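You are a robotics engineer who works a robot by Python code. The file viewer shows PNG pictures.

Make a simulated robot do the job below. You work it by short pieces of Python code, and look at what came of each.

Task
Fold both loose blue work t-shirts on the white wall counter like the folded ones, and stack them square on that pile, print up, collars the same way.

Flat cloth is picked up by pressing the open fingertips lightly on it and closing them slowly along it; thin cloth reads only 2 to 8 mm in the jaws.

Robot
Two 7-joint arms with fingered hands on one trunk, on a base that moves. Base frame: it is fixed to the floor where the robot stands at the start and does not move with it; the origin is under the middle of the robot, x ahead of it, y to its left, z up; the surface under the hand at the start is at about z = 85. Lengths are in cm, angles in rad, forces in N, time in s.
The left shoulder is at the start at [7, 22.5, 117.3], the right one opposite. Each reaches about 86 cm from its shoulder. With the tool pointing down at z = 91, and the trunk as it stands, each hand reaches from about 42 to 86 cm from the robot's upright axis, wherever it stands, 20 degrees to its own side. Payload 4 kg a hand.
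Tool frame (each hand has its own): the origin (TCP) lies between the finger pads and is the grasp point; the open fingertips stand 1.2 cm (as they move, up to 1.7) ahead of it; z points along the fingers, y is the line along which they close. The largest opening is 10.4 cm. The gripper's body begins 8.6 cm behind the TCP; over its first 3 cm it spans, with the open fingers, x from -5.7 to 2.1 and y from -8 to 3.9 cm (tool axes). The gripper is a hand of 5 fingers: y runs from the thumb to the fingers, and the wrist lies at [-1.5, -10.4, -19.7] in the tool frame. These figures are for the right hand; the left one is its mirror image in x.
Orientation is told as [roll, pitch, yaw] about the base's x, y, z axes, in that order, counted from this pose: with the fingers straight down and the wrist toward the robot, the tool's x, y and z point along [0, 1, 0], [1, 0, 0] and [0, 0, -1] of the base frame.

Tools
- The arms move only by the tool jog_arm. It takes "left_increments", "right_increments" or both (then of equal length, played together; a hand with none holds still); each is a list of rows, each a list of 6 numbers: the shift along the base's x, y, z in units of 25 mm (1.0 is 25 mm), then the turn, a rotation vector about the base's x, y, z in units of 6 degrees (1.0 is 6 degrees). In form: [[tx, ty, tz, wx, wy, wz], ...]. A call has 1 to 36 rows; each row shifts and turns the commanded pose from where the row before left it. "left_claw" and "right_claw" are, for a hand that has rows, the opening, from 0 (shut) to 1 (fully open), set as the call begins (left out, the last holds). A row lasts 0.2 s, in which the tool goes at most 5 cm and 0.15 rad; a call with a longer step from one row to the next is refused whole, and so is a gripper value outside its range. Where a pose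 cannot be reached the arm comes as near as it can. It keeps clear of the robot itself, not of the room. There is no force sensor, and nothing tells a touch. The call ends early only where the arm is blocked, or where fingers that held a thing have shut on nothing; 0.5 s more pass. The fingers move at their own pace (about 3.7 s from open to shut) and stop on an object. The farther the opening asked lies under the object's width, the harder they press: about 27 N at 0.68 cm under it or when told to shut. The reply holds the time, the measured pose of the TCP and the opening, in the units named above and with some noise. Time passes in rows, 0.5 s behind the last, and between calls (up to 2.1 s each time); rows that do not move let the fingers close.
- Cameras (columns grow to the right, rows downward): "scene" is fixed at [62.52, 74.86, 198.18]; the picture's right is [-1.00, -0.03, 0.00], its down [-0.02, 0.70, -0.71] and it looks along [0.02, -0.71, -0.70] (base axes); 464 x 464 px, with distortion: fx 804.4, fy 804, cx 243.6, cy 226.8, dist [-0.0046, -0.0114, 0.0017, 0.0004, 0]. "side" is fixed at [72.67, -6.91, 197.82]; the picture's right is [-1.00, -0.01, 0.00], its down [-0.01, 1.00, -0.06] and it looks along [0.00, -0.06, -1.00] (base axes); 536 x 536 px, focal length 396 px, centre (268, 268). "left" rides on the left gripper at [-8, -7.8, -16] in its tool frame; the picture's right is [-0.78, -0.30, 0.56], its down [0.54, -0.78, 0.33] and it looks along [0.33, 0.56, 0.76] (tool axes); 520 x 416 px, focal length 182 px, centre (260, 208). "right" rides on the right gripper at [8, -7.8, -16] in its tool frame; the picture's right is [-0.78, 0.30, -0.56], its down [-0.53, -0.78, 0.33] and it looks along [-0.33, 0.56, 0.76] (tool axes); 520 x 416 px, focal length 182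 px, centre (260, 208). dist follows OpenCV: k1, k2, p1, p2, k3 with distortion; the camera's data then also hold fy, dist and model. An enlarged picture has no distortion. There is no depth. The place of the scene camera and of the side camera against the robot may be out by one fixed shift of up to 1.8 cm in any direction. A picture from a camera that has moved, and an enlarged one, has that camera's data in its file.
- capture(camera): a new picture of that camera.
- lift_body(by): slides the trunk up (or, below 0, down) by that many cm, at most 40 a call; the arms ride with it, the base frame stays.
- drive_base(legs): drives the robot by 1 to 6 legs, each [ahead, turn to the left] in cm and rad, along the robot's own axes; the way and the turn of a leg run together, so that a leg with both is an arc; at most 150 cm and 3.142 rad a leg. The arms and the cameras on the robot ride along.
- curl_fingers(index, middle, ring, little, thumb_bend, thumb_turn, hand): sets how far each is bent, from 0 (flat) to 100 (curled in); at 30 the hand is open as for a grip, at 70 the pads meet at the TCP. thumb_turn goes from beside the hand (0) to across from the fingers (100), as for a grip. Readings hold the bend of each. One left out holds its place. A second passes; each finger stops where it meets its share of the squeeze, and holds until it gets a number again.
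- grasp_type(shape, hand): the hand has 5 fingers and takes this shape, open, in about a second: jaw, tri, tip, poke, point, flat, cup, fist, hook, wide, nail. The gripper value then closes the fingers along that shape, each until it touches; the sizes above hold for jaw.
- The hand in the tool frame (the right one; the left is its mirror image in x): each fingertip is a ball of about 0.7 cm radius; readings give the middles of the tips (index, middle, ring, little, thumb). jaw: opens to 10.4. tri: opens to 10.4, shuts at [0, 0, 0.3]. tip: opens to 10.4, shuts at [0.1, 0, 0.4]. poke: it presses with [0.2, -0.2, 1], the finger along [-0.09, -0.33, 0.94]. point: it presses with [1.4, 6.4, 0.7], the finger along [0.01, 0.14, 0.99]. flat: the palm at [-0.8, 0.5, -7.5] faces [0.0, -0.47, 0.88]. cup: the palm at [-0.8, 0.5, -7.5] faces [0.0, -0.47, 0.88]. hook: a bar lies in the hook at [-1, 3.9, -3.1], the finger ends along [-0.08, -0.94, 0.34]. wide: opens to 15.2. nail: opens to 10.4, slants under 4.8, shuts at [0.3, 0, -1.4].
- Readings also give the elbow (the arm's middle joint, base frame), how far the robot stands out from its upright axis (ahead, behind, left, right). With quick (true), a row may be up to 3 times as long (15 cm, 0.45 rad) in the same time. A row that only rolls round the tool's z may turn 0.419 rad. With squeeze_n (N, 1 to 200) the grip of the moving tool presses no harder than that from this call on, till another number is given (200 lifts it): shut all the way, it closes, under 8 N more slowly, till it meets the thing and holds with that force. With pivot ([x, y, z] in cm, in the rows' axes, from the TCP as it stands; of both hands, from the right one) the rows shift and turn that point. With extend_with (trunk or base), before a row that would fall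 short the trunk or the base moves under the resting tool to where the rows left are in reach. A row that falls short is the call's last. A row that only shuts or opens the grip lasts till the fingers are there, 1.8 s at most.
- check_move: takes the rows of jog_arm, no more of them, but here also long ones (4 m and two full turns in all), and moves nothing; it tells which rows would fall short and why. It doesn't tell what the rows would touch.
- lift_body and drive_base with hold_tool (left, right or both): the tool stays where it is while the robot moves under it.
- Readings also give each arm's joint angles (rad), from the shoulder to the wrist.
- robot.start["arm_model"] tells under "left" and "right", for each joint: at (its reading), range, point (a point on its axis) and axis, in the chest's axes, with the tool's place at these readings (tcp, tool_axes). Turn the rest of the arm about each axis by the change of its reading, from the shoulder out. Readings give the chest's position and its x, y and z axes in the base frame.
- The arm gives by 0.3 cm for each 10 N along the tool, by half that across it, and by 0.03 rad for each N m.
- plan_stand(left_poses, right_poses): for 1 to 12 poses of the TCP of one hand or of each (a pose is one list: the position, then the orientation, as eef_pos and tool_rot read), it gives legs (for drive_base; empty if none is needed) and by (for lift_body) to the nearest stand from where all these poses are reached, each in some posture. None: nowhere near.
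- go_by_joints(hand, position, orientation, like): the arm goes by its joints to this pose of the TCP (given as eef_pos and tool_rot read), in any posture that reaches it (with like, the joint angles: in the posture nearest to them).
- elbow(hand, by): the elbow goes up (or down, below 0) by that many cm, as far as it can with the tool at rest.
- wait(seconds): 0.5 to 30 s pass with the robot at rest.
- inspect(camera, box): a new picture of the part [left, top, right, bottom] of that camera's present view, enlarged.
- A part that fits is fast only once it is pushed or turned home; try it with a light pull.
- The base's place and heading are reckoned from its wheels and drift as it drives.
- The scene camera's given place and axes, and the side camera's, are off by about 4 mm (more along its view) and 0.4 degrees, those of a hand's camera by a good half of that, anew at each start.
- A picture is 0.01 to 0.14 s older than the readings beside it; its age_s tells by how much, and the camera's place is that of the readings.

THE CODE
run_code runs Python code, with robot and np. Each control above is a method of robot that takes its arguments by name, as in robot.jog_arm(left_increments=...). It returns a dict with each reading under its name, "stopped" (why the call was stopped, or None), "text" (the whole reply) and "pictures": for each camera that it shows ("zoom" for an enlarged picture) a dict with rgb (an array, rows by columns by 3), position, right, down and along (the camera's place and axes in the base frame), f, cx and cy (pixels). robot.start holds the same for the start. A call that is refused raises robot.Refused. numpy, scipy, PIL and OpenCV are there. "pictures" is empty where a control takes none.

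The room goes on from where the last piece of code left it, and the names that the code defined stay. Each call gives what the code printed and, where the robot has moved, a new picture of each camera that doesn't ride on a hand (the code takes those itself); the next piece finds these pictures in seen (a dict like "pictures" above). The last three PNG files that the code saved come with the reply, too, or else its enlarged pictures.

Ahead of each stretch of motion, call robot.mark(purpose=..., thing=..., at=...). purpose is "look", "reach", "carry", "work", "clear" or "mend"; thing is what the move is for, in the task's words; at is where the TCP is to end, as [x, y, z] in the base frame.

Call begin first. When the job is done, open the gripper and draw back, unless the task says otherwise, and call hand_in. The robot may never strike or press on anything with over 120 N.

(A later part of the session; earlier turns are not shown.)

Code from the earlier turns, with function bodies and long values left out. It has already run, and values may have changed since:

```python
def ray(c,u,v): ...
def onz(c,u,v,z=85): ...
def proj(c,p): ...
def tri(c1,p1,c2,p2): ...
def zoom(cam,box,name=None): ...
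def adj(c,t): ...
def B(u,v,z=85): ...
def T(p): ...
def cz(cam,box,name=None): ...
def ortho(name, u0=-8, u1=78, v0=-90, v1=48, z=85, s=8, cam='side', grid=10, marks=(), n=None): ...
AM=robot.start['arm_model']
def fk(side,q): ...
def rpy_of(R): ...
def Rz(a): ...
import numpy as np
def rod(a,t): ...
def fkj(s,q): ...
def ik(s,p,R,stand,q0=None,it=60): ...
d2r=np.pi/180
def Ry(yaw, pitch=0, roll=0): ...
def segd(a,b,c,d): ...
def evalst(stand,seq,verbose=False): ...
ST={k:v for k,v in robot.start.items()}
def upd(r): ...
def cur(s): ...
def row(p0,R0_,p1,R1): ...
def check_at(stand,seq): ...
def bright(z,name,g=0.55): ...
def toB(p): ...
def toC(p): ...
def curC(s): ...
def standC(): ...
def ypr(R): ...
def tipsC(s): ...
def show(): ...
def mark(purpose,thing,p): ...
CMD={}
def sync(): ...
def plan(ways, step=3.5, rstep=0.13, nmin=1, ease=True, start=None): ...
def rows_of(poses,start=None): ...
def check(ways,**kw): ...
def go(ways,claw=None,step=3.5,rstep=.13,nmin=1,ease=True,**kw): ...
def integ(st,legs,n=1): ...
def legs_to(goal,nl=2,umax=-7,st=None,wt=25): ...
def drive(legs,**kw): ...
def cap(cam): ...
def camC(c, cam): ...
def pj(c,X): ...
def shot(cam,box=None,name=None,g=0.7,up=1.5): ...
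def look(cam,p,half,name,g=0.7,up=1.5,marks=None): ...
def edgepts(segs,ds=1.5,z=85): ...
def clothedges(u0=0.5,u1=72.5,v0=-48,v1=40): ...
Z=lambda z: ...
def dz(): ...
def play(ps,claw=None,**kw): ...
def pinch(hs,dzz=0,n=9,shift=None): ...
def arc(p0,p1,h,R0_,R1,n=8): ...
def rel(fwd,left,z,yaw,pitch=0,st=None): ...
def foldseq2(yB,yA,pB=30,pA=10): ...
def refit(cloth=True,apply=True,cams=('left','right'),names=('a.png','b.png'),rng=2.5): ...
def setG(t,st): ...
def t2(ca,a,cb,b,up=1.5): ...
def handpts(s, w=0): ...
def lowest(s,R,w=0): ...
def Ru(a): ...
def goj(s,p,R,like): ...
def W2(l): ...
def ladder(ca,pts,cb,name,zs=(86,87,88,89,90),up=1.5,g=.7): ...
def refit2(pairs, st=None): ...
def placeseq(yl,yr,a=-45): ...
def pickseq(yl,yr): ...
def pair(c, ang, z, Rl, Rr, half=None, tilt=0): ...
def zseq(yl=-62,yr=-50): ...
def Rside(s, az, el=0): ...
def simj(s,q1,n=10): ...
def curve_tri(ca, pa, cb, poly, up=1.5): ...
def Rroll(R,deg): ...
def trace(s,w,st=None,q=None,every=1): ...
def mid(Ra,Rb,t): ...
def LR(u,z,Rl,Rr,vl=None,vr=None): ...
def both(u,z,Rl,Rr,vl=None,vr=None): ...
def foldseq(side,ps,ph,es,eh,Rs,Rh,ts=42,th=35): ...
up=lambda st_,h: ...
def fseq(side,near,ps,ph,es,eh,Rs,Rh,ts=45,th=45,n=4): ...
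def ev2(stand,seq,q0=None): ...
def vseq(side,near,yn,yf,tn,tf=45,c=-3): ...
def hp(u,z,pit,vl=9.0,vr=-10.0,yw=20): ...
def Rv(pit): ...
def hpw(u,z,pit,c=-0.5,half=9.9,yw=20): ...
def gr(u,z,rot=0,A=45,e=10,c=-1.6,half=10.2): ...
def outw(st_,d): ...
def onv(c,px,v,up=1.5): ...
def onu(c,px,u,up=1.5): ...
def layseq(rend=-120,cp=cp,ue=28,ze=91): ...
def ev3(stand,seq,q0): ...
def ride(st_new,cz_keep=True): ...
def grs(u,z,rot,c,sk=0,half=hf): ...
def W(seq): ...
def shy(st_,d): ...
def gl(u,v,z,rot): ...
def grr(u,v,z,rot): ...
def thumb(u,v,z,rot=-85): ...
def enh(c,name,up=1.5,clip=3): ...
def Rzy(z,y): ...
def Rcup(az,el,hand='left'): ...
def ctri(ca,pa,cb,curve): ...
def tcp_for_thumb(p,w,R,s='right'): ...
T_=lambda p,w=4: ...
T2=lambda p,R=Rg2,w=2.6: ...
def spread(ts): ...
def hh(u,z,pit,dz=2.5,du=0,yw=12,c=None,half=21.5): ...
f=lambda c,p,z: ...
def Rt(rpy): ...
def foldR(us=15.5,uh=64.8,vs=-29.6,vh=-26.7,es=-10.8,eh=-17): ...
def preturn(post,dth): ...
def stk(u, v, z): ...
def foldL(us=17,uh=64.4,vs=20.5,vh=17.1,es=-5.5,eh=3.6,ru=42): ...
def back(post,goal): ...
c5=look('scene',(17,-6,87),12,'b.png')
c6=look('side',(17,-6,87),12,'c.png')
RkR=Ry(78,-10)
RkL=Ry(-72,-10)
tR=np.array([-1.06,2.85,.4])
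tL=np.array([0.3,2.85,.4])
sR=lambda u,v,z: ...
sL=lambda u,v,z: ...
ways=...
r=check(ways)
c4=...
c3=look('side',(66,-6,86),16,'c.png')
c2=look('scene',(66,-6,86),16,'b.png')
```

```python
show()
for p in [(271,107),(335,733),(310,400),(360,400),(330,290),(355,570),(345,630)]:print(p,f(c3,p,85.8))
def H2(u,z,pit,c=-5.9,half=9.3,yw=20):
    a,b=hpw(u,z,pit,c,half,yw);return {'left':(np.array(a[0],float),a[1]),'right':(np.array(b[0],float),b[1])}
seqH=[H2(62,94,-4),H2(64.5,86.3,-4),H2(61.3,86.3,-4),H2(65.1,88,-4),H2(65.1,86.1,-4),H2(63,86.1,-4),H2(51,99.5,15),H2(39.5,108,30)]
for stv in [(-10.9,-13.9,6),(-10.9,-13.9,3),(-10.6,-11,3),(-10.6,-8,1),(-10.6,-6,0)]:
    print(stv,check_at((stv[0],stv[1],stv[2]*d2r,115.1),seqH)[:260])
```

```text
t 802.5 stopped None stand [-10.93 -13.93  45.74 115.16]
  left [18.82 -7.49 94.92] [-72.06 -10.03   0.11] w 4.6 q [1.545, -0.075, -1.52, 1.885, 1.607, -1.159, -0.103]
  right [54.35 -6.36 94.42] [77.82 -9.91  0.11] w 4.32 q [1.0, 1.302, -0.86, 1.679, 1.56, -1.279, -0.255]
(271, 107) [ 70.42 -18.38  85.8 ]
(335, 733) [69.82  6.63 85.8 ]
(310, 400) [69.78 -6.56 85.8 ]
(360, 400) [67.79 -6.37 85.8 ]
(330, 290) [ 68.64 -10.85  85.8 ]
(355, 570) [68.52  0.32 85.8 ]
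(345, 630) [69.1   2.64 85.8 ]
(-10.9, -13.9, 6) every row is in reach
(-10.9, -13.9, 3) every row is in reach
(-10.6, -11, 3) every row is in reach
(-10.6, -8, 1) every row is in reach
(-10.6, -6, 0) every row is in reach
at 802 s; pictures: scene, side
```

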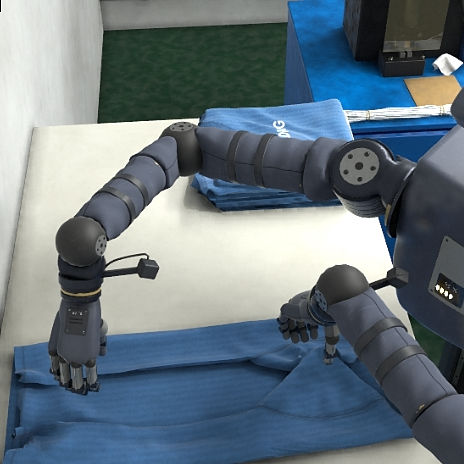

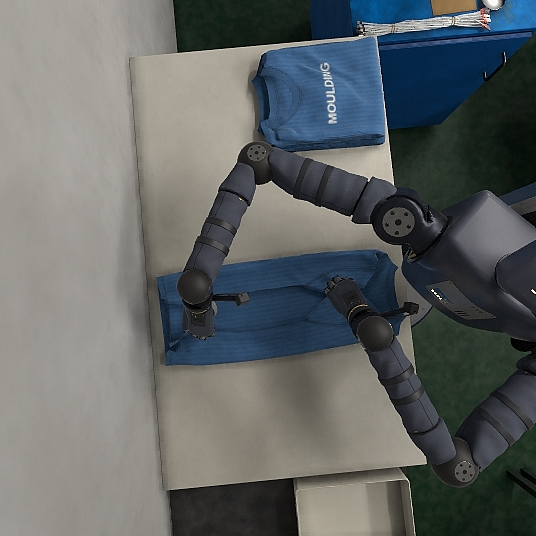

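```python
cP=-7.3
seqE=[H2(39.5,108,30,-6.3),H2(25,99.5,40,-6.8),H2(8.5,90,48,cP)]
seqD=[H2(10,95,40,cP),H2(14,90,15,cP),H2(14,86.6,10,cP),H2(3.5,86.6,10,cP),H2(3.5,92,20,cP)]
gS=lambda u,z,rot=0:gr(u,z,rot,c=cP,half=10.15)
seqS=[H2(0,95,40,cP),outw(gS(-2.3,83.7),8),gS(-2.3,83.7),gS(-1,82.9),gS(-2.3,86.1),gS(4,98,-30),gS(10,119,-80)]
for stv in [(-39.9,-13.9,0),(-39.9,-12.4,-3),(-39,-11,0),(-39,-11,6),(-39,-7.3,0)]:
    print(stv)
    print('  E',check_at((stv[0],stv[1],stv[2]*d2r,115.1),seqE)[:260])
    print('  D',check_at((stv[0],stv[1],stv[2]*d2r,126),seqD)[:260])
    print('  S',check_at((stv[0],stv[1],stv[2]*d2r,126),seqS)[:400])
```

```text
(-39.9, -13.9, 0)
  E every row is in reach
  D every row is in reach
  S left hand would fall short: row 1, 2, 3, 7 (row 1: joint 4 at its end (1 is at the shoulder); short by 21.5 cm and 1.065 rad; another posture of the arm reaches the last pose; with extend_with the robot looks for a place from which the rows are in reach)
(-39.9, -12.4, -3)
  E every row is in reach
  D every row is in reach
  S left hand would fall short: row 1, 2, 3, 4, 5, 6 (row 1: joint 4 at its end (1 is at the shoulder); short by 22.2 cm and 1.117 rad; another posture of the arm reaches the last pose; with extend_with the robot looks for a place from which the rows are in reach)
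(-39, -11, 0)
  E every row is in reach
  D every row is in reach
  S left hand would fall short: row 1, 2, 3 (row 1: joint 4 at its end (1 is at the shoulder); short by 19.1 cm and 1.03 rad; another posture of the arm reaches the last pose; with extend_with the robot looks for a place from which the rows are in reach)
(-39, -11, 6)
  E every row is in reach
  D every row is in reach
  S left hand would fall short: row 1, 2 (row 1: joint 4 at its end (1 is at the shoulder); short by 14.0 cm and 0.785 rad; another posture of the arm reaches the last pose; with extend_with the robot looks for a place from which the rows are in reach)
right hand would fall short: row 1, 2 (row 1: joint 4 at its end (1 is at the shoulder); short by 13.3 cm and 0.332 rad; another posture of the arm rea
(-39, -7.3, 0)
  E every row is in reach
  D every row is in reach
  S left hand would fall short: row 1, 2 (row 1: joint 4 at its end (1 is at the shoulder); short by 15.7 cm and 0.925 rad; another posture of the arm reaches the last pose; with extend_with the robot looks for a place from which the rows are in reach)
right hand would fall short: row 1 (row 1: joint 4 at its end (1 is at the shoulder); short by 10.1 cm and 0.262 rad; another posture of the arm reache
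at 802 s; pictures: scene, side
```

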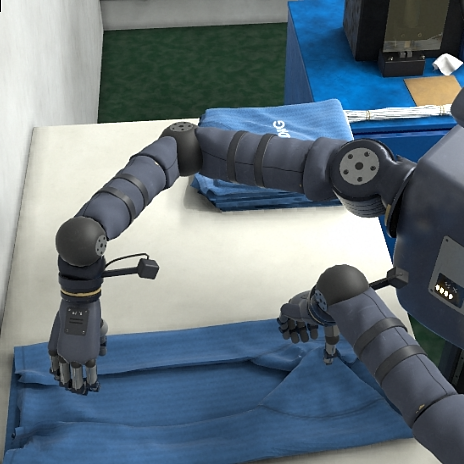

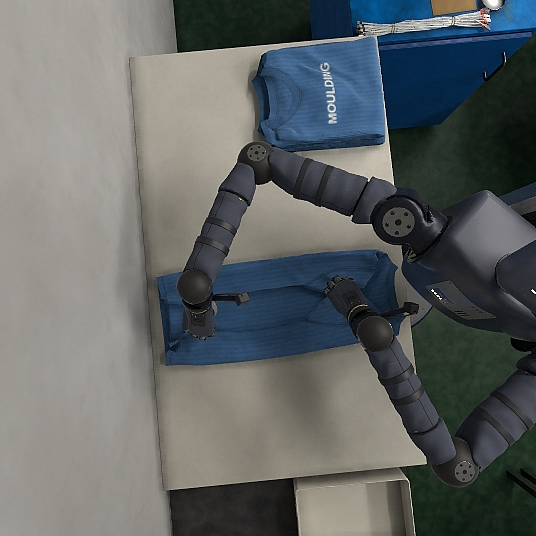

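```python
q0={'left':np.array([1.2,0.9,-1.2,1.8,1.2,-1.1,0.5]),'right':np.array([1.2,0.9,-1.2,1.8,1.2,-1.1,0.5])}
def seqQ(stand,seq,q0,verbose=True):
    q=dict(q0)
    for k,st_ in enumerate(seq):
        o=[]
        for s in st_:
            e,q[s],pts,tcp=ik(s,*st_[s],stand,q[s],it=80);o.append(f"{s} e={e:.1f} q={np.round(q[s],2)}")
        if verbose:print(k,*o)
    return q
for stv in [(-39,-7.3,0),(-40,-13.9,0),(-40,-13,6)]:
    print(stv);seqQ((stv[0],stv[1],stv[2]*d2r,126),seqD[2:]+seqS,q0)
print(AM['left']['range'])
```

```text
(-39, -7.3, 0)
0 left e=0.0 q=[ 0.84  0.69 -1.37  1.89  0.24 -1.02  1.05] right e=0.0 q=[ 0.84  0.69 -1.37  1.89  0.24 -1.02  1.05]
1 left e=0.0 q=[ 0.68  0.78 -1.42  2.2   0.02 -1.21  1.18] right e=0.0 q=[ 0.68  0.78 -1.42  2.2   0.02 -1.21  1.18]
2 left e=0.0 q=[ 0.68  0.81 -1.42  2.34 -0.15 -1.31  1.19] right e=0.0 q=[ 0.68  0.81 -1.42  2.34 -0.15 -1.31  1.19]
3 left e=0.0 q=[ 0.5   0.82 -1.57  2.42 -0.8  -1.38  1.26] right e=0.0 q=[ 0.51  0.82 -1.57  2.42 -0.8  -1.38  1.26]
4 left e=0.0 q=[ 0.34  0.9  -1.77  1.49 -2.25 -1.55  2.81] right e=0.0 q=[ 0.34  0.9  -1.77  1.49 -2.25 -1.55  2.81]
5 left e=0.0 q=[ 0.41  0.74 -1.73  1.39 -2.2  -1.44  2.83] right e=0.0 q=[ 0.41  0.74 -1.73  1.39 -2.19 -1.44  2.83]
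6 left e=0.0 q=[ 0.42  0.7  -1.72  1.32 -2.19 -1.45  2.87] right e=0.0 q=[ 0.42  0.7  -1.72  1.33 -2.19 -1.45  2.87]
7 left e=0.0 q=[ 0.43  0.79 -1.72  1.5  -2.19 -1.4   2.8 ] right e=0.0 q=[ 0.43  0.79 -1.73  1.5  -2.19 -1.39  2.8 ]
8 left e=0.0 q=[ 0.66  1.13 -1.59  2.15 -1.55 -0.73  2.75] right e=0.0 q=[ 0.67  1.13 -1.59  2.15 -1.55 -0.73  2.74]
9 left e=0.0 q=[ 2.2   1.09 -2.11  2.17  1.55 -0.46  1.3 ] right e=0.0 q=[ 2.2   1.08 -2.11  2.17  1.55 -0.46  1.3 ]
(-40, -13.9, 0)
0 left e=0.0 q=[ 0.81  0.85 -1.32  1.89  0.31 -0.88  0.96] right e=0.0 q=[ 0.89  0.5  -1.42  1.79  0.22 -1.11  1.09]
1 left e=0.0 q=[ 0.63  0.99 -1.33  2.21  0.08 -1.01  1.13] right e=0.0 q=[ 0.76  0.56 -1.49  2.09  0.03 -1.32  1.21]
2 left e=0.0 q=[ 0.61  1.04 -1.3   2.36 -0.11 -1.08  1.18] right e=0.0 q=[ 0.78  0.57 -1.5   2.23 -0.14 -1.44  1.22]
3 left e=0.0 q=[ 0.35  1.08 -1.36  2.45 -0.81 -1.15  1.37] right e=0.0 q=[ 0.68  0.56 -1.7   2.31 -0.71 -1.57  1.26]
4 left e=0.0 q=[ 0.4   0.98 -1.82  1.4  -2.23 -1.67  2.94] right e=0.0 q=[ 0.51  0.74 -2.    1.52 -2.09 -1.55  2.64]
5 left e=0.0 q=[ 0.48  0.82 -1.82  1.32 -2.16 -1.56  2.94] right e=0.0 q=[ 0.55  0.57 -1.94  1.38 -2.   -1.46  2.69]
6 left e=0.0 q=[ 0.58  0.76 -1.98  1.26 -2.06 -1.63  2.94] right e=0.0 q=[ 0.56  0.54 -1.93  1.31 -2.   -1.47  2.73]
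7 left e=0.0 q=[ 0.61  0.86 -1.99  1.44 -2.08 -1.58  2.87] right e=0.0 q=[ 0.58  0.62 -1.94  1.49 -1.99 -1.42  2.64]
8 left e=0.9 q=[ 1.29  1.2  -2.31  2.11 -1.57 -0.97  2.94] right e=0.0 q=[ 0.87  0.92 -1.8   2.13 -1.3  -0.86  2.52]
9 left e=4.3 q=[ 2.38  1.13 -2.51  1.97 -0.26  0.34  2.94] right e=0.0 q=[ 2.16  0.86 -2.08  2.14  1.26 -0.44  1.71]
(-40, -13, 6)
0 left e=0.0 q=[ 0.87  0.69 -1.35  1.81  0.35 -0.89  0.88] right e=0.0 q=[ 0.85  0.65 -1.39  1.89  0.19 -1.12  1.15]
1 left e=0.0 q=[ 0.7   0.84 -1.37  2.14  0.13 -1.03  1.04] right e=0.0 q=[ 0.71  0.7  -1.45  2.18 -0.01 -1.34  1.27]
2 left e=0.0 q=[ 0.68  0.88 -1.34  2.29 -0.05 -1.09  1.08] right e=0.0 q=[ 0.72  0.71 -1.47  2.31 -0.18 -1.47  1.27]
3 left e=0.0 q=[ 0.43  0.94 -1.38  2.4  -0.73 -1.09  1.26] right e=0.0 q=[ 0.61  0.67 -1.67  2.37 -0.78 -1.61  1.28]
4 left e=0.0 q=[ 0.58  0.89 -2.    1.39 -2.19 -1.63  2.94] right e=0.0 q=[ 0.43  0.82 -1.96  1.54 -2.08 -1.62  2.61]
5 left e=0.0 q=[ 0.63  0.71 -1.99  1.29 -2.1  -1.55  2.94] right e=0.0 q=[ 0.49  0.66 -1.9   1.42 -2.   -1.53  2.65]
6 left e=0.0 q=[ 0.72  0.63 -2.17  1.22 -1.97 -1.63  2.94] right e=0.0 q=[ 0.5   0.64 -1.9   1.35 -1.99 -1.53  2.69]
7 left e=0.0 q=[ 0.78  0.73 -2.19  1.41 -1.99 -1.59  2.87] right e=0.0 q=[ 0.52  0.72 -1.9   1.53 -1.99 -1.49  2.61]
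8 left e=0.7 q=[ 1.16  1.09 -2.08  2.06 -1.57 -0.83  2.94] right e=0.0 q=[ 0.81  1.05 -1.79  2.18 -1.35 -0.93  2.55]
9 left e=2.1 q=[ 2.38  0.89 -2.51  1.97 -0.11  0.25  2.94] right e=0.0 q=[ 2.02  1.1  -1.89  2.22  1.27 -0.61  1.59]
[[-1.15192, 2.96706], [-0.40143, 2.56563], [-2.56563, 2.56563], [0.03491, 2.51327], [-2.86234, 2.86234], [-2.00713, 2.00713], [-3.00197, 3.00197]]
at 802 s; pictures: none, as the robot has not moved
```

```python
hov={'left':(np.array([45,4,97.]),Rv(5)@Ry(-22)),'right':(np.array([53,-14,97.]),Rv(5)@Ry(30))}
print(check(W([hov])))
qn={s:np.array(ST[s+'_joint angles']) for s in('left','right')}
q=seqQ(standC(),[{s:(0.5*(CMD[s][0]+hov[s][0]),mid(CMD[s][1],hov[s][1],.5)) for s in hov},hov],qn)
for h in (35,25,15,5,-6):
    q=seqQ((-10.9,-13.9,h*d2r,115.1),[hov],q)
for h in (0,-3,-6,-9):
    print(h,check_at((-10.9,-13.9,h*d2r,115.1),[hov]+seqH)[:300])
    seqQ((-10.9,-13.9,h*d2r,115.1),[seqH[4]],q)
```

```text
every row is in reach
0 left e=0.0 q=[ 1.53 -0.07 -1.5   1.57  1.48 -1.05  0.02] right e=0.0 q=[ 0.9   1.56 -0.87  1.96  1.37 -1.04  0.28]
1 left e=0.0 q=[ 1.53 -0.22 -1.49  1.12  1.34 -0.92  0.18] right e=0.0 q=[ 0.86  1.75 -0.91  2.18  1.05 -1.    0.93]
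0 left e=0.0 q=[ 1.55  0.06 -1.52  1.36  1.26 -0.93  0.38] right e=0.0 q=[ 0.91  1.31 -0.79  2.07  0.96 -1.27  0.79]
0 left e=0.0 q=[ 1.56  0.31 -1.54  1.56  1.19 -0.96  0.53] right e=0.0 q=[ 1.02  0.97 -0.84  1.94  0.87 -1.38  0.68]
0 left e=0.0 q=[ 1.57  0.57 -1.55  1.75  1.13 -1.    0.65] right e=0.0 q=[ 1.12  0.68 -0.92  1.78  0.82 -1.4   0.59]
0 left e=0.0 q=[ 1.57  0.84 -1.55  1.92  1.09 -1.03  0.73] right e=0.0 q=[ 1.19  0.43 -1.    1.6   0.81 -1.36  0.51]
0 left e=0.0 q=[ 1.58  1.14 -1.55  2.08  1.07 -1.05  0.79] right e=0.0 q=[ 1.25  0.15 -1.07  1.38  0.82 -1.28  0.41]
0 every row is in reach
0 left e=0.0 q=[ 1.42  0.32 -1.54  0.68  1.51 -0.87  0.01] right e=0.0 q=[ 1.34 -0.13 -1.    0.32  0.93 -0.95  0.06]
-3 right hand would fall short: row 3, 5, 6 (row 3: the arm is stretched; short by 0.8 cm and 0.0 rad; the last pose is in reach with the trunk moved by -5.0 cm; with extend_with the robot looks for a place from which the rows are in reach)
0 left e=0.0 q=[ 1.42  0.44 -1.56  0.79  1.49 -0.86  0.08] right e=0.8 q=[ 1.38 -0.25 -1.    0.16  0.97 -0.88 -0.03]
-6 right hand would fall short: row 3, 5, 6 (row 3: the arm is stretched; short by 3.9 cm and 0.0 rad; the last pose is in reach with the trunk moved by -5.0 cm; with extend_with the robot looks for a place from which the rows are in reach)
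0 left e=0.0 q=[ 1.42  0.55 -1.57  0.9   1.47 -0.85  0.14] right e=3.4 q=[ 1.37 -0.27 -1.1   0.21  1.03 -0.85  0.01]
-9 left hand would fall short: row 9 (row 9: joint 4 at its end (1 is at the shoulder); short by 1.0 cm and 0.017 rad; the last pose is in reach with the trunk moved by -5.0 cm; with extend_with the robot looks for a place from which the rows are in reach)
right hand would fall short: row 3, 5, 6, 7 (r
0 left e=0.0 q=[ 1.42  0.65 -1.58  0.98  1.45 -0.85  0.19] right e=2.5 q=[ 1.41 -0.34 -1.51  0.15  1.45 -0.78 -0.01]
at 802 s; pictures: scene, side
```

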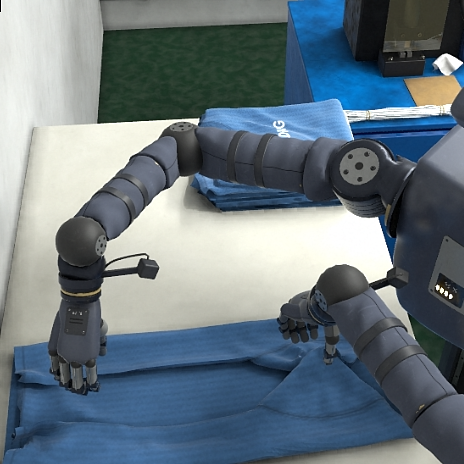

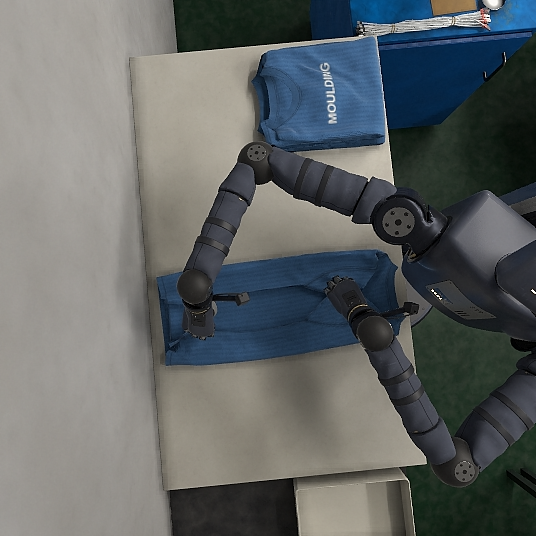

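```python
hov={'left':(np.array([45,4,97.]),Rv(3)@Ry(-24)),'right':(np.array([56,-12,96.]),Rv(0)@Ry(42))}
r=check(W([hov]));print(r)
if 'every row' in r:
    mark('reach','hem of the blue work t-shirt',(64.5,3.4,86.3))
    go(W([hov]),claw={'left':4.6,'right':4.6},step=4.0)
    rr=drive([[1.0,-0.72]],hold_tool='both');print([l for l in rr['text'].split('\n') if 'short' in l]);show()
    print(check(W(seqH[:6])))
    ortho('now.png',-5,76,-35,30,s=10,grid=5,z=86)
    ca=look('scene',(50,-4,96),18,'a.png',marks=list(tipsC('left'))+list(tipsC('right')))
    cb=shot('right',None,'b.png')
```

```text
every row is in reach
[]
t 811.7 stopped None stand [-10.27 -13.64   4.94 115.03]
  left [44.81  4.34 96.94] [-23.53   2.81   1.09] w 4.6 q [1.578, 0.852, -1.545, 1.932, 1.147, -1.044, 0.696]
  right [ 55.94 -11.5   95.99] [42.24 -0.23 -0.  ] w 4.32 q [1.285, 0.347, -1.066, 1.326, 1.072, -1.25, 0.195]
every row is in reach
at 812 s; pictures: scene, side, now.png, a.png, b.png
```

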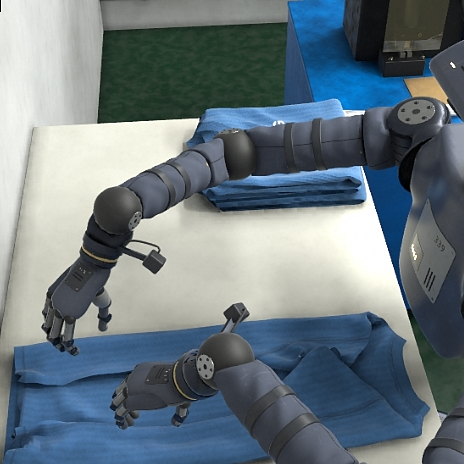

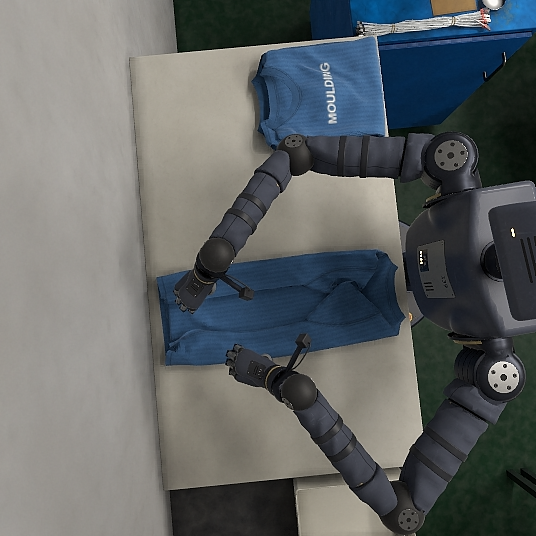

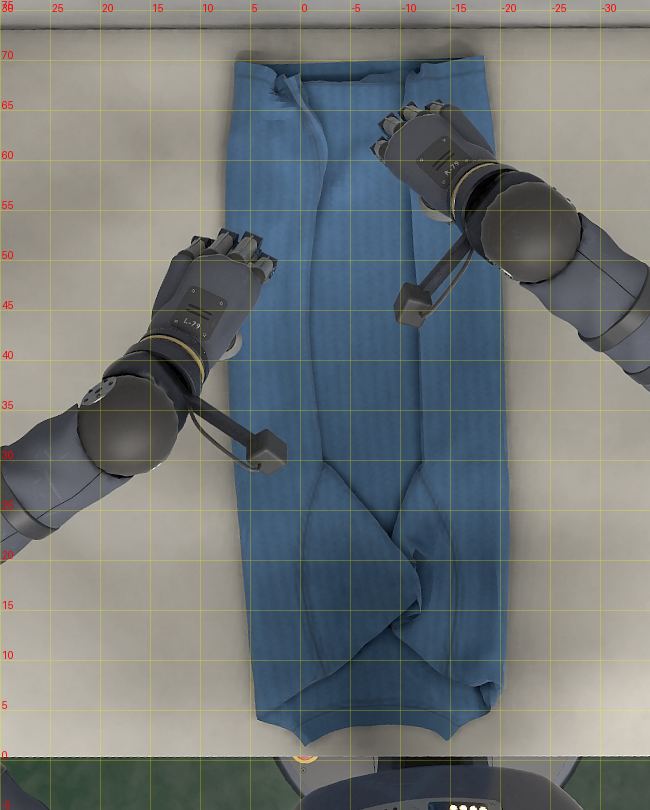

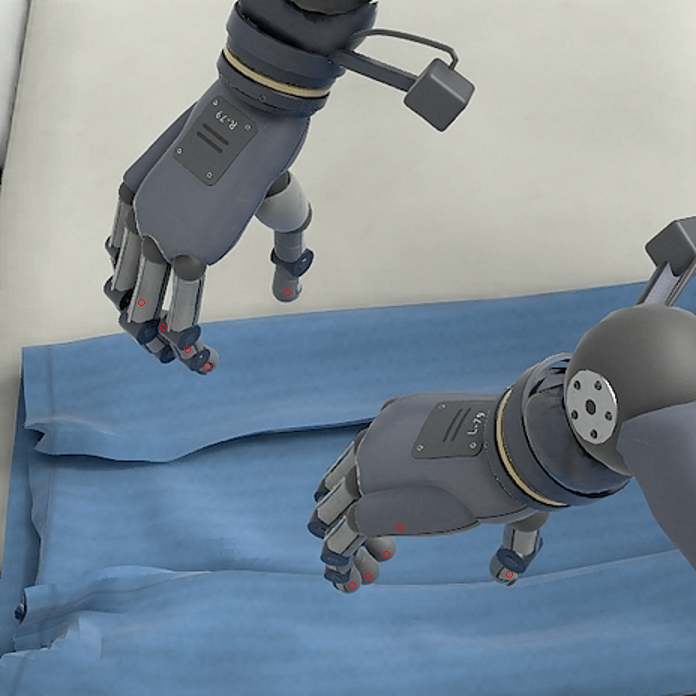

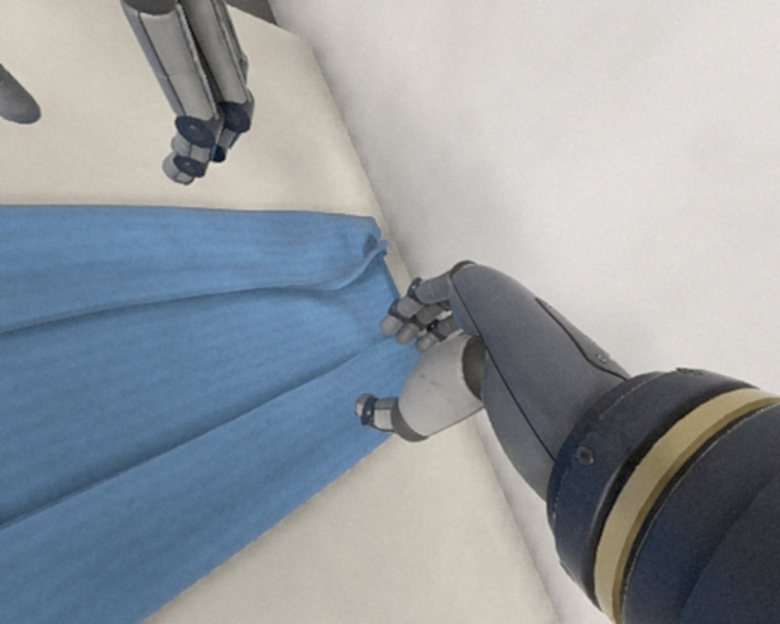

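```python
sq=[H2(63,92.5,-3),H2(64.3,88.5,-4),H2(64.3,86.3,-4)]
sq2=[H2(60.7,86.3,-4),H2(61.2,88.6,-4)]
r=check(W(sq+sq2));print(r)
if 'every row' in r:
    mark('work','hem of the blue work t-shirt: draw it off the wall',(60.7,3.4,86.3))
    go(W(sq),claw={'left':4.6,'right':4.6},step=3.0);dz()
    go(W(sq2),step=1.2);show()
    ca=look('left',(66,3,86),9,'a.png');cb=look('right',(66,-15,86),9,'b.png');cc=look('scene',(62,-6,86),16,'c.png')
```

```text
every row is in reach
   left meas-cmd [ 0.03 -0.03  0.43] z 86.73 w 4.62 tips z [ 0.44  0.33 -0.05 -1.19  0.36]
   right meas-cmd [-0.01  0.02  0.38] z 86.68 w 4.36 tips z [ 0.33  0.45 -0.02 -1.11  0.34]
t 816.4 stopped None stand [-10.27 -13.64   4.94 114.98]
  left [61.21  3.42 88.58] [-20.04  -3.72  -1.49] w 4.58 q [1.443, 0.367, -1.52, 0.965, 1.384, -0.93, 0.206]
  right [ 61.22 -15.28  88.67] [20.07 -3.72  1.38] w 4.56 q [1.236, 0.288, -1.112, 1.086, 0.888, -1.182, 0.459]
at 816 s; pictures: scene, side, a.png, b.png, c.png
```

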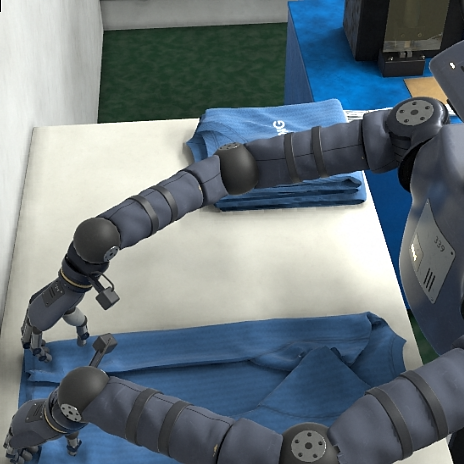

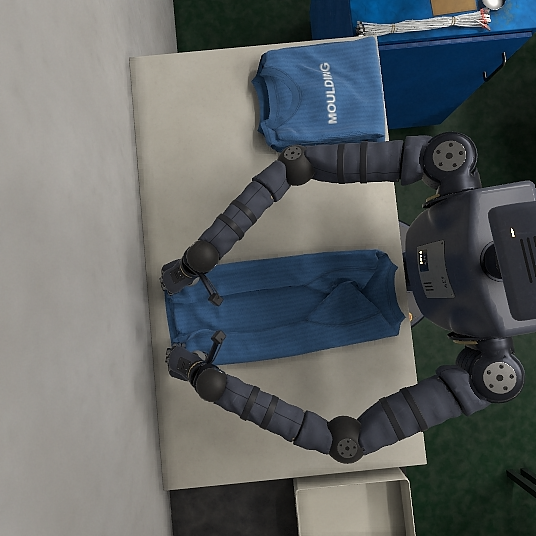

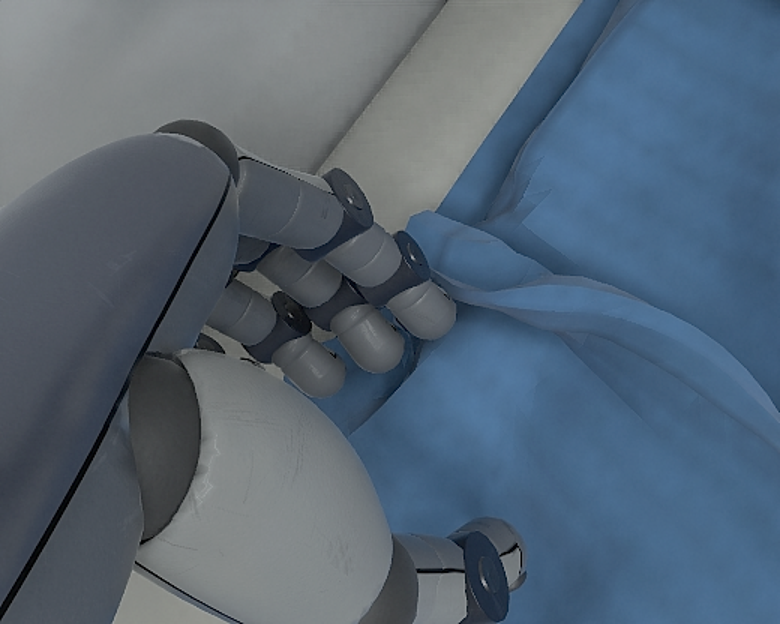

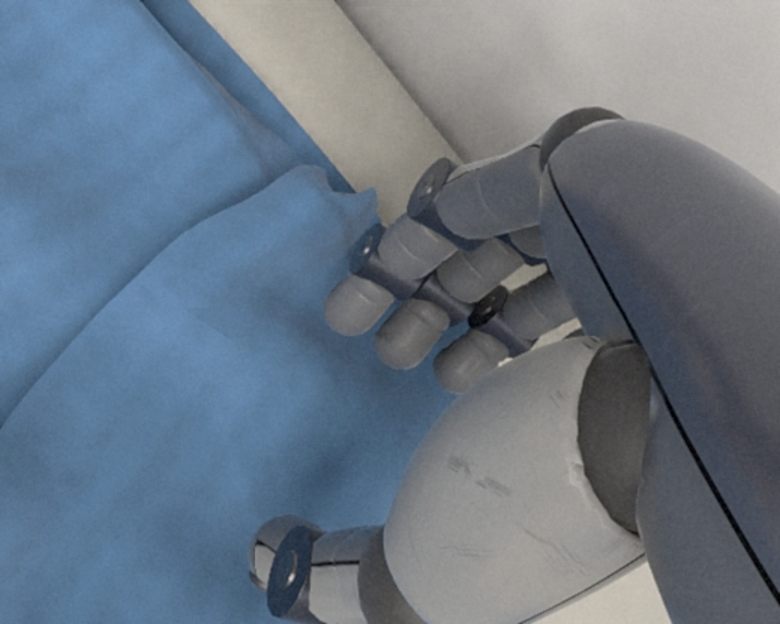

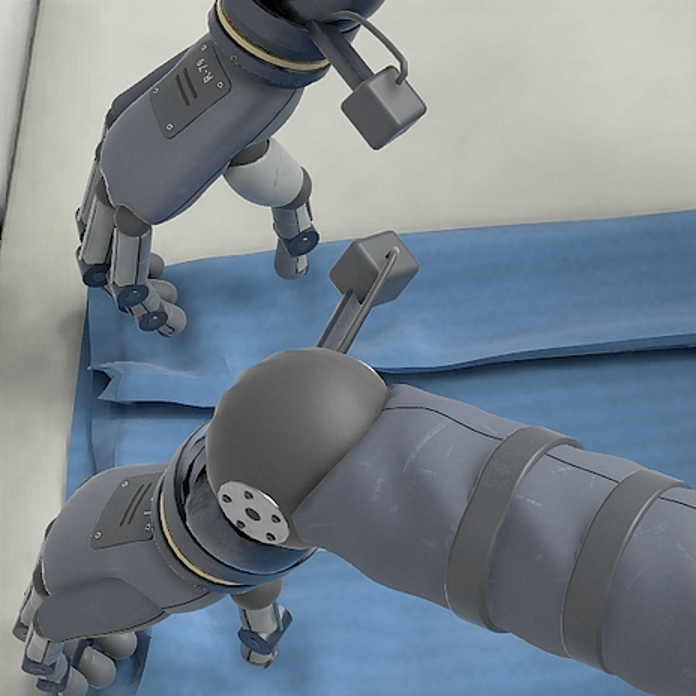

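```python
print('L',[f(ca,p,85.2).tolist() for p in [(580,2),(500,120),(440,205),(290,375)]],'wall',f(ca,(445,2),85),f(ca,(320,172),85))
print('R',[f(cb,p,85.2).tolist() for p in [(190,2),(280,108),(355,192)]],'wall',f(cb,(335,2),85),f(cb,(455,160),85))
print('scene',f(cc,(88,285),86),f(cc,(75,400),85.2),f(cc,(66,490),85.2))
ortho('now.png',40,76,-28,16,s=16,grid=2,z=86)
print(tipsC('left'),tipsC('right'))
```

```text
L [[68.46, -7.5, 85.2], [67.99, -3.32, 85.2], [67.73, -0.21, 85.2], [68.09, 6.97, 85.2]] wall [73.15 -5.43 85.  ] [72.83  1.68 85.  ]
R [[68.08, -4.35, 85.2], [68.2, -8.36, 85.2], [68.42, -11.75, 85.2]] wall [73.04 -6.58 85.  ] [ 72.89 -13.22  85.  ]
scene [ 68.62 -18.21  86.  ] [ 68.72 -11.99  85.2 ] [68.57 -6.96 85.2 ]
[[63.83  1.87 88.  ]
 [64.36  3.4  87.95]
 [65.12  4.98 88.35]
 [65.79  6.18 89.45]
 [58.26  4.54 88.42]] [[ 63.78 -13.62  88.1 ]
 [ 64.36 -15.23  88.  ]
 [ 65.12 -16.91  88.42]
 [ 65.82 -18.18  89.46]
 [ 58.26 -16.36  88.53]]
at 816 s; pictures: now.png
```

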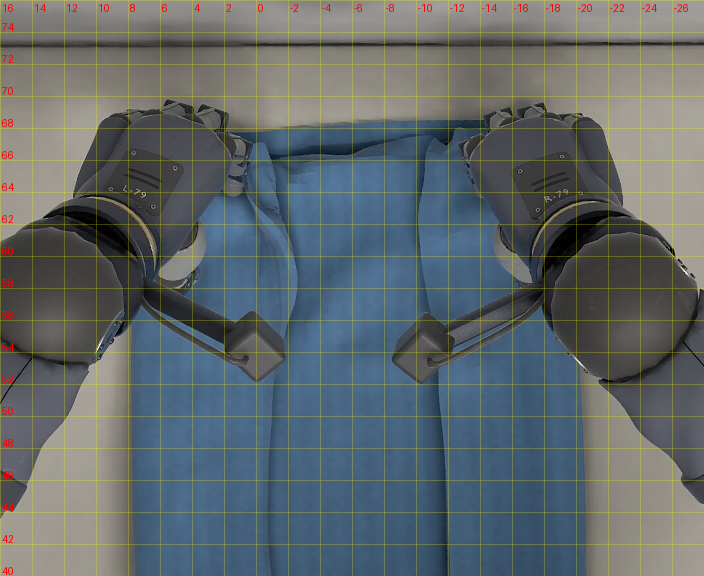

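```python
k1=look('side',(66,-16,92),6,'a.png');k2=look('scene',(66,-16,92),7,'b.png');k3=look('left',(66,-16,92),6,'c.png')
```

```text
at 816 s; pictures: a.png, b.png, c.png
```

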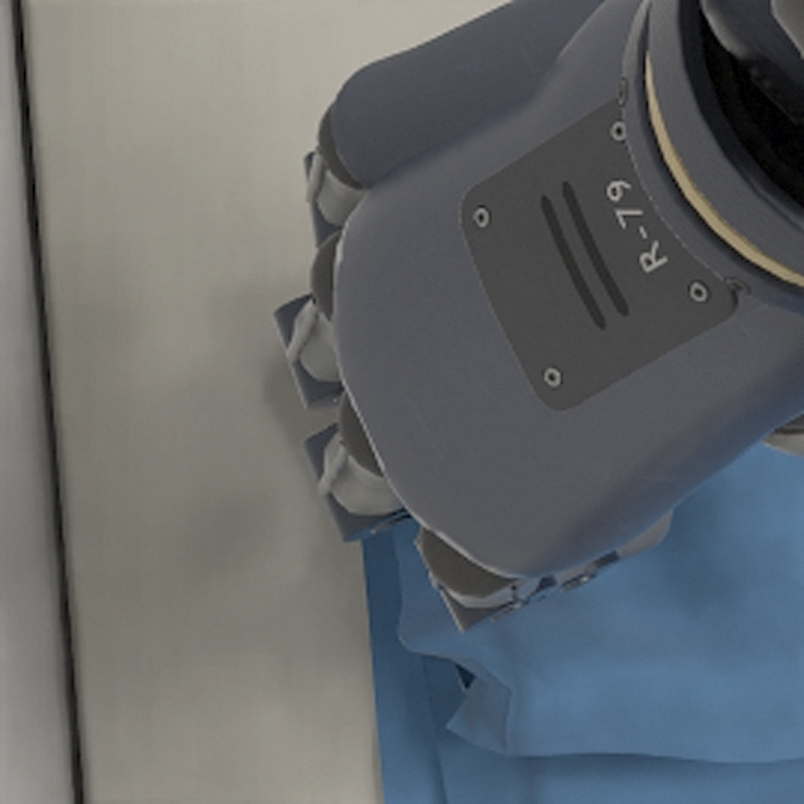

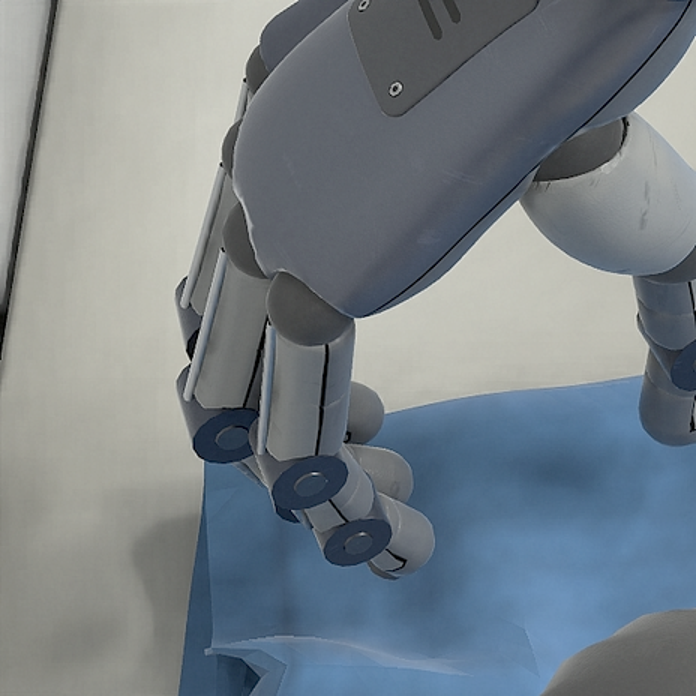

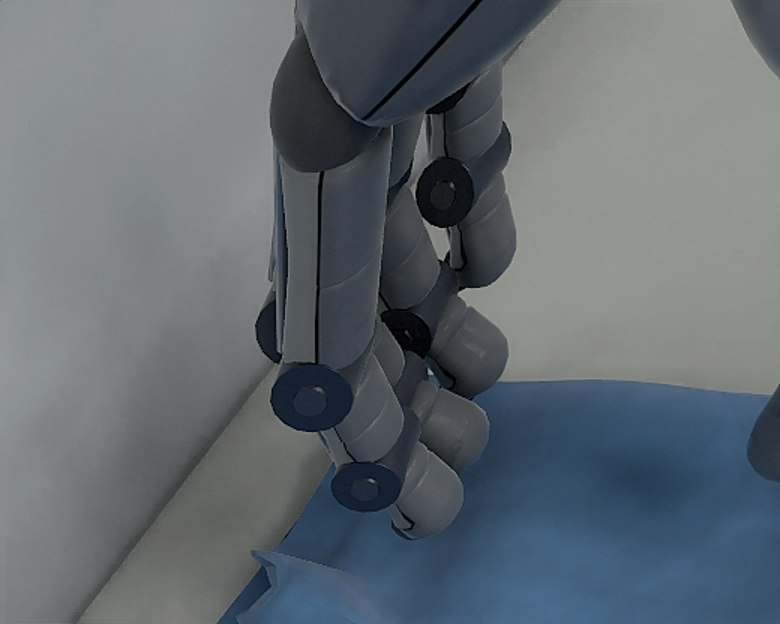

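```python
pR,RR=curC('right')
pts=[]
for a,b in [((275,313),(176,290)),((304,438),(177,380)),((345,541),(193,445)),((466,632),(272,490))]:
    p,e=t2(k1,a,k2,b);pts.append(RR.T@(p-pR));print(p,e,np.round(pts[-1],2))
print(t2(k2,(312,482),k3,(310,398)))
pts=np.array(pts+[[-5.4,4.6,-4.5],[-5.6,3.6,-8]]);tips=np.array(ST['right_fingertips'])
for yw in (20,10,0):
  for pit in (-4,0,2):
    R_=Rv(pit)@Ry(yw);print(yw,pit,'knuckle',np.round((pts@R_.T)[:,0],1),'tips u',np.round((tips@R_.T)[:,0],1),'z',np.round((tips@R_.T)[:,2],2))
```

```text
[ 67.9 -17.5  92.4] 0.09 [-4.27  5.26 -4.18]
[ 67.8 -15.6  91.8] 0.11 [-2.47  5.85 -3.58]
[ 67.3 -14.1  91.7] 0.1 [-0.89  5.9  -3.44]
[ 65.5 -12.5  92.1] 0.11 [ 1.24  4.74 -3.72]
(array([ 64.8, -12.4,  92.1]), np.float64(0.52))
20 -4 knuckle [6.7 6.6 6.1 4.3 6.5 5.8] tips u [ 2.6  3.1  3.9  4.6 -3. ] z [-0.57 -0.67 -0.25  0.79 -0.13]
20 0 knuckle [6.4 6.3 5.9 4.  6.2 5.3] tips u [ 2.6  3.2  3.9  4.5 -3. ] z [-0.39 -0.45  0.02  1.11 -0.34]
20 2 knuckle [6.3 6.2 5.7 3.9 6.  5. ] tips u [ 2.6  3.2  3.9  4.5 -2.9] z [-0.3  -0.34  0.16  1.27 -0.44]
10 -4 knuckle [6.2 6.4 6.2 4.7 5.8 5.1] tips u [ 2.8  3.1  3.6  4.  -3.1] z [-0.59 -0.67 -0.23  0.83 -0.12]
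10 0 knuckle [5.9 6.2 6.  4.5 5.5 4.5] tips u [ 2.8  3.1  3.6  4.  -3.1] z [-0.39 -0.45  0.02  1.11 -0.34]
10 2 knuckle [5.8 6.1 5.8 4.3 5.3 4.2] tips u [ 2.8  3.1  3.6  3.9 -3.1] z [-0.29 -0.34  0.14  1.25 -0.45]
0 -4 knuckle [5.5 6.1 6.1 5.  4.9 4.1] tips u [ 3.   3.   3.1  3.3 -3.2] z [-0.6  -0.66 -0.2   0.88 -0.12]
0 0 knuckle [5.3 5.9 5.9 4.7 4.6 3.6] tips u [ 3.   3.   3.1  3.3 -3.1] z [-0.39 -0.45  0.02  1.11 -0.34]
0 2 knuckle [5.1 5.7 5.8 4.6 4.4 3.3] tips u [ 3.   3.   3.1  3.2 -3.1] z [-0.29 -0.35  0.13  1.22 -0.45]
at 816 s; pictures: none, as the robot has not moved
```

```python
RLh=Rv(-3)@Ry(-10);RRh=Rv(-3)@Ry(10)
pL=np.array([65.7,3.3,86.15]);pR=np.array([66.05,-15.1,86.15])
ways={'left':[(pL+[-2,0,3.5],RLh),(pL+Z(2.5),RLh),(pL,RLh)],'right':[(pR+[-2,0,3.5],RRh),(pR+Z(2.5),RRh),(pR,RRh)]}
r=check(ways);print(r)
if 'every row' in r:
    mark('reach','hem corners of the blue work t-shirt',pL)
    go(ways,step=1.5);dz();show()
    ca=look('left',pL,9,'a.png');cb=look('right',pR,9,'b.png');cc=look('scene',(64,-6,88),16,'c.png')
```

```text
every row is in reach
   left meas-cmd [ 0.01 -0.    0.21] z 86.36 w 4.6 tips z [ 0.4   0.41 -0.05 -1.19  0.36]
   right meas-cmd [-0.07 -0.11  0.23] z 86.38 w 4.56 tips z [ 0.39  0.45 -0.02 -1.11  0.34]
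t 818.3 stopped None stand [-10.26 -13.64   4.94 114.99]
  left [65.71  3.3  86.36] [-10.24  -2.92  -0.29] w 4.6 q [1.414, 0.157, -1.504, 0.59, 1.33, -0.883, 0.223]
  right [ 65.98 -15.21  86.38] [10.21 -2.98  0.29] w 4.56 q [1.276, 0.115, -1.114, 0.719, 0.799, -1.075, 0.492]
at 818 s; pictures: scene, side, a.png, b.png, c.png
```

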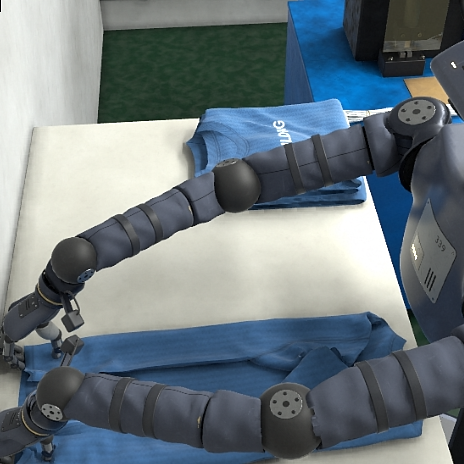

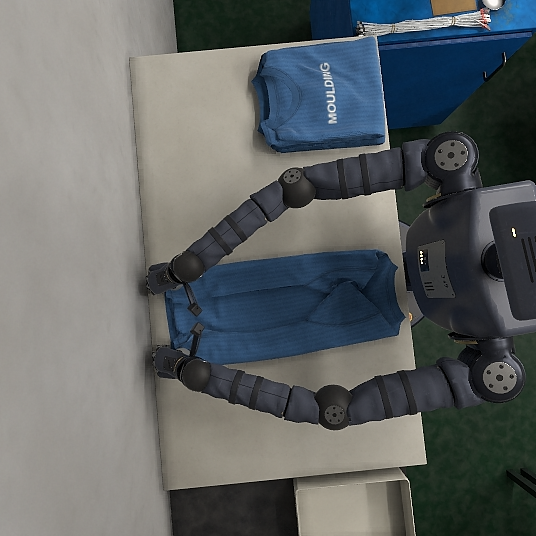

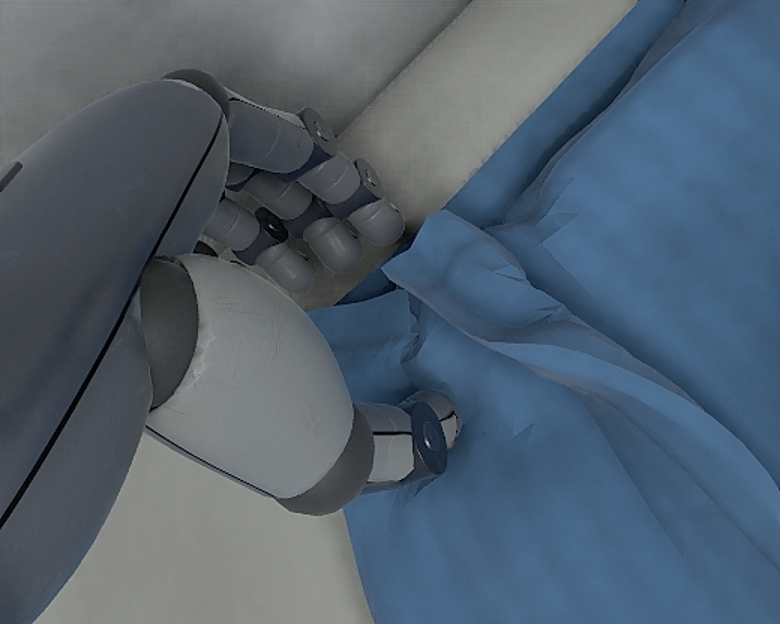

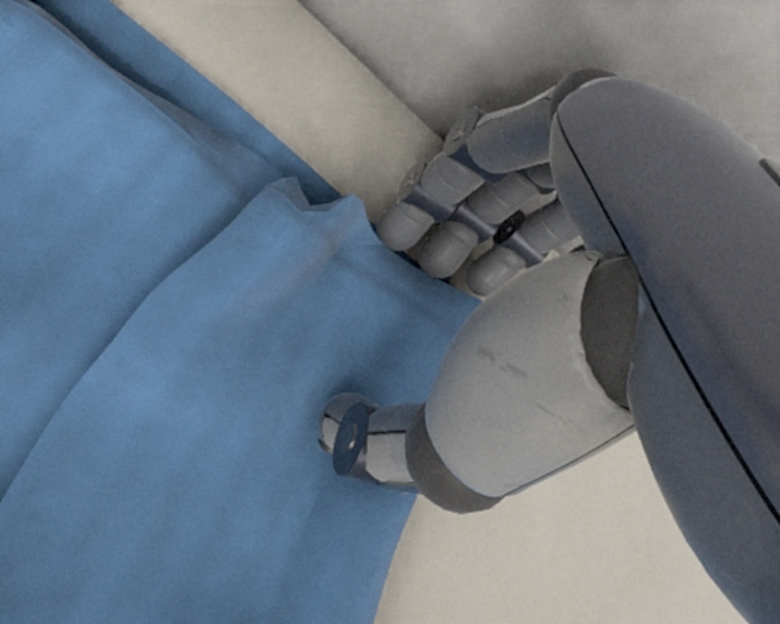

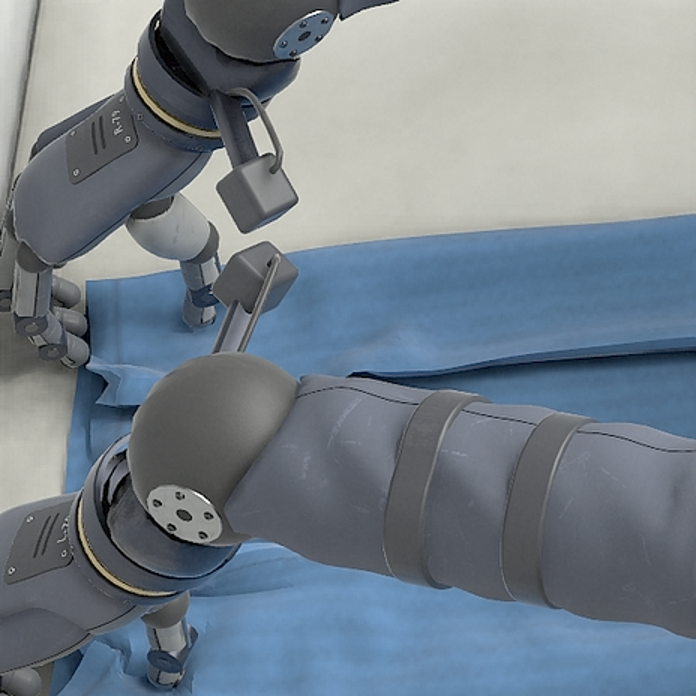

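```python
pinch(['left','right'],n=9,shift={'left':(-2.1,0.2,0),'right':(-2.1,-0.2,0)});dz()
ca=look('left',CMD['left'][0],8,'a.png');cb=look('right',CMD['right'][0],8,'b.png');cc=look('scene',(62,-6,88),16,'c.png')
```

```text
left meas-cmd [ 0.02 -0.01  0.35] z 86.5 w 0.0 tips z [ 0.43  0.43 -0.02 -1.12  0.44]
   right meas-cmd [-0.01 -0.06  0.39] z 86.54 w 0.0 tips z [ 0.44  0.5  -0.03 -1.18  0.47]
at 821 s; pictures: scene, side, a.png, b.png, c.png
```

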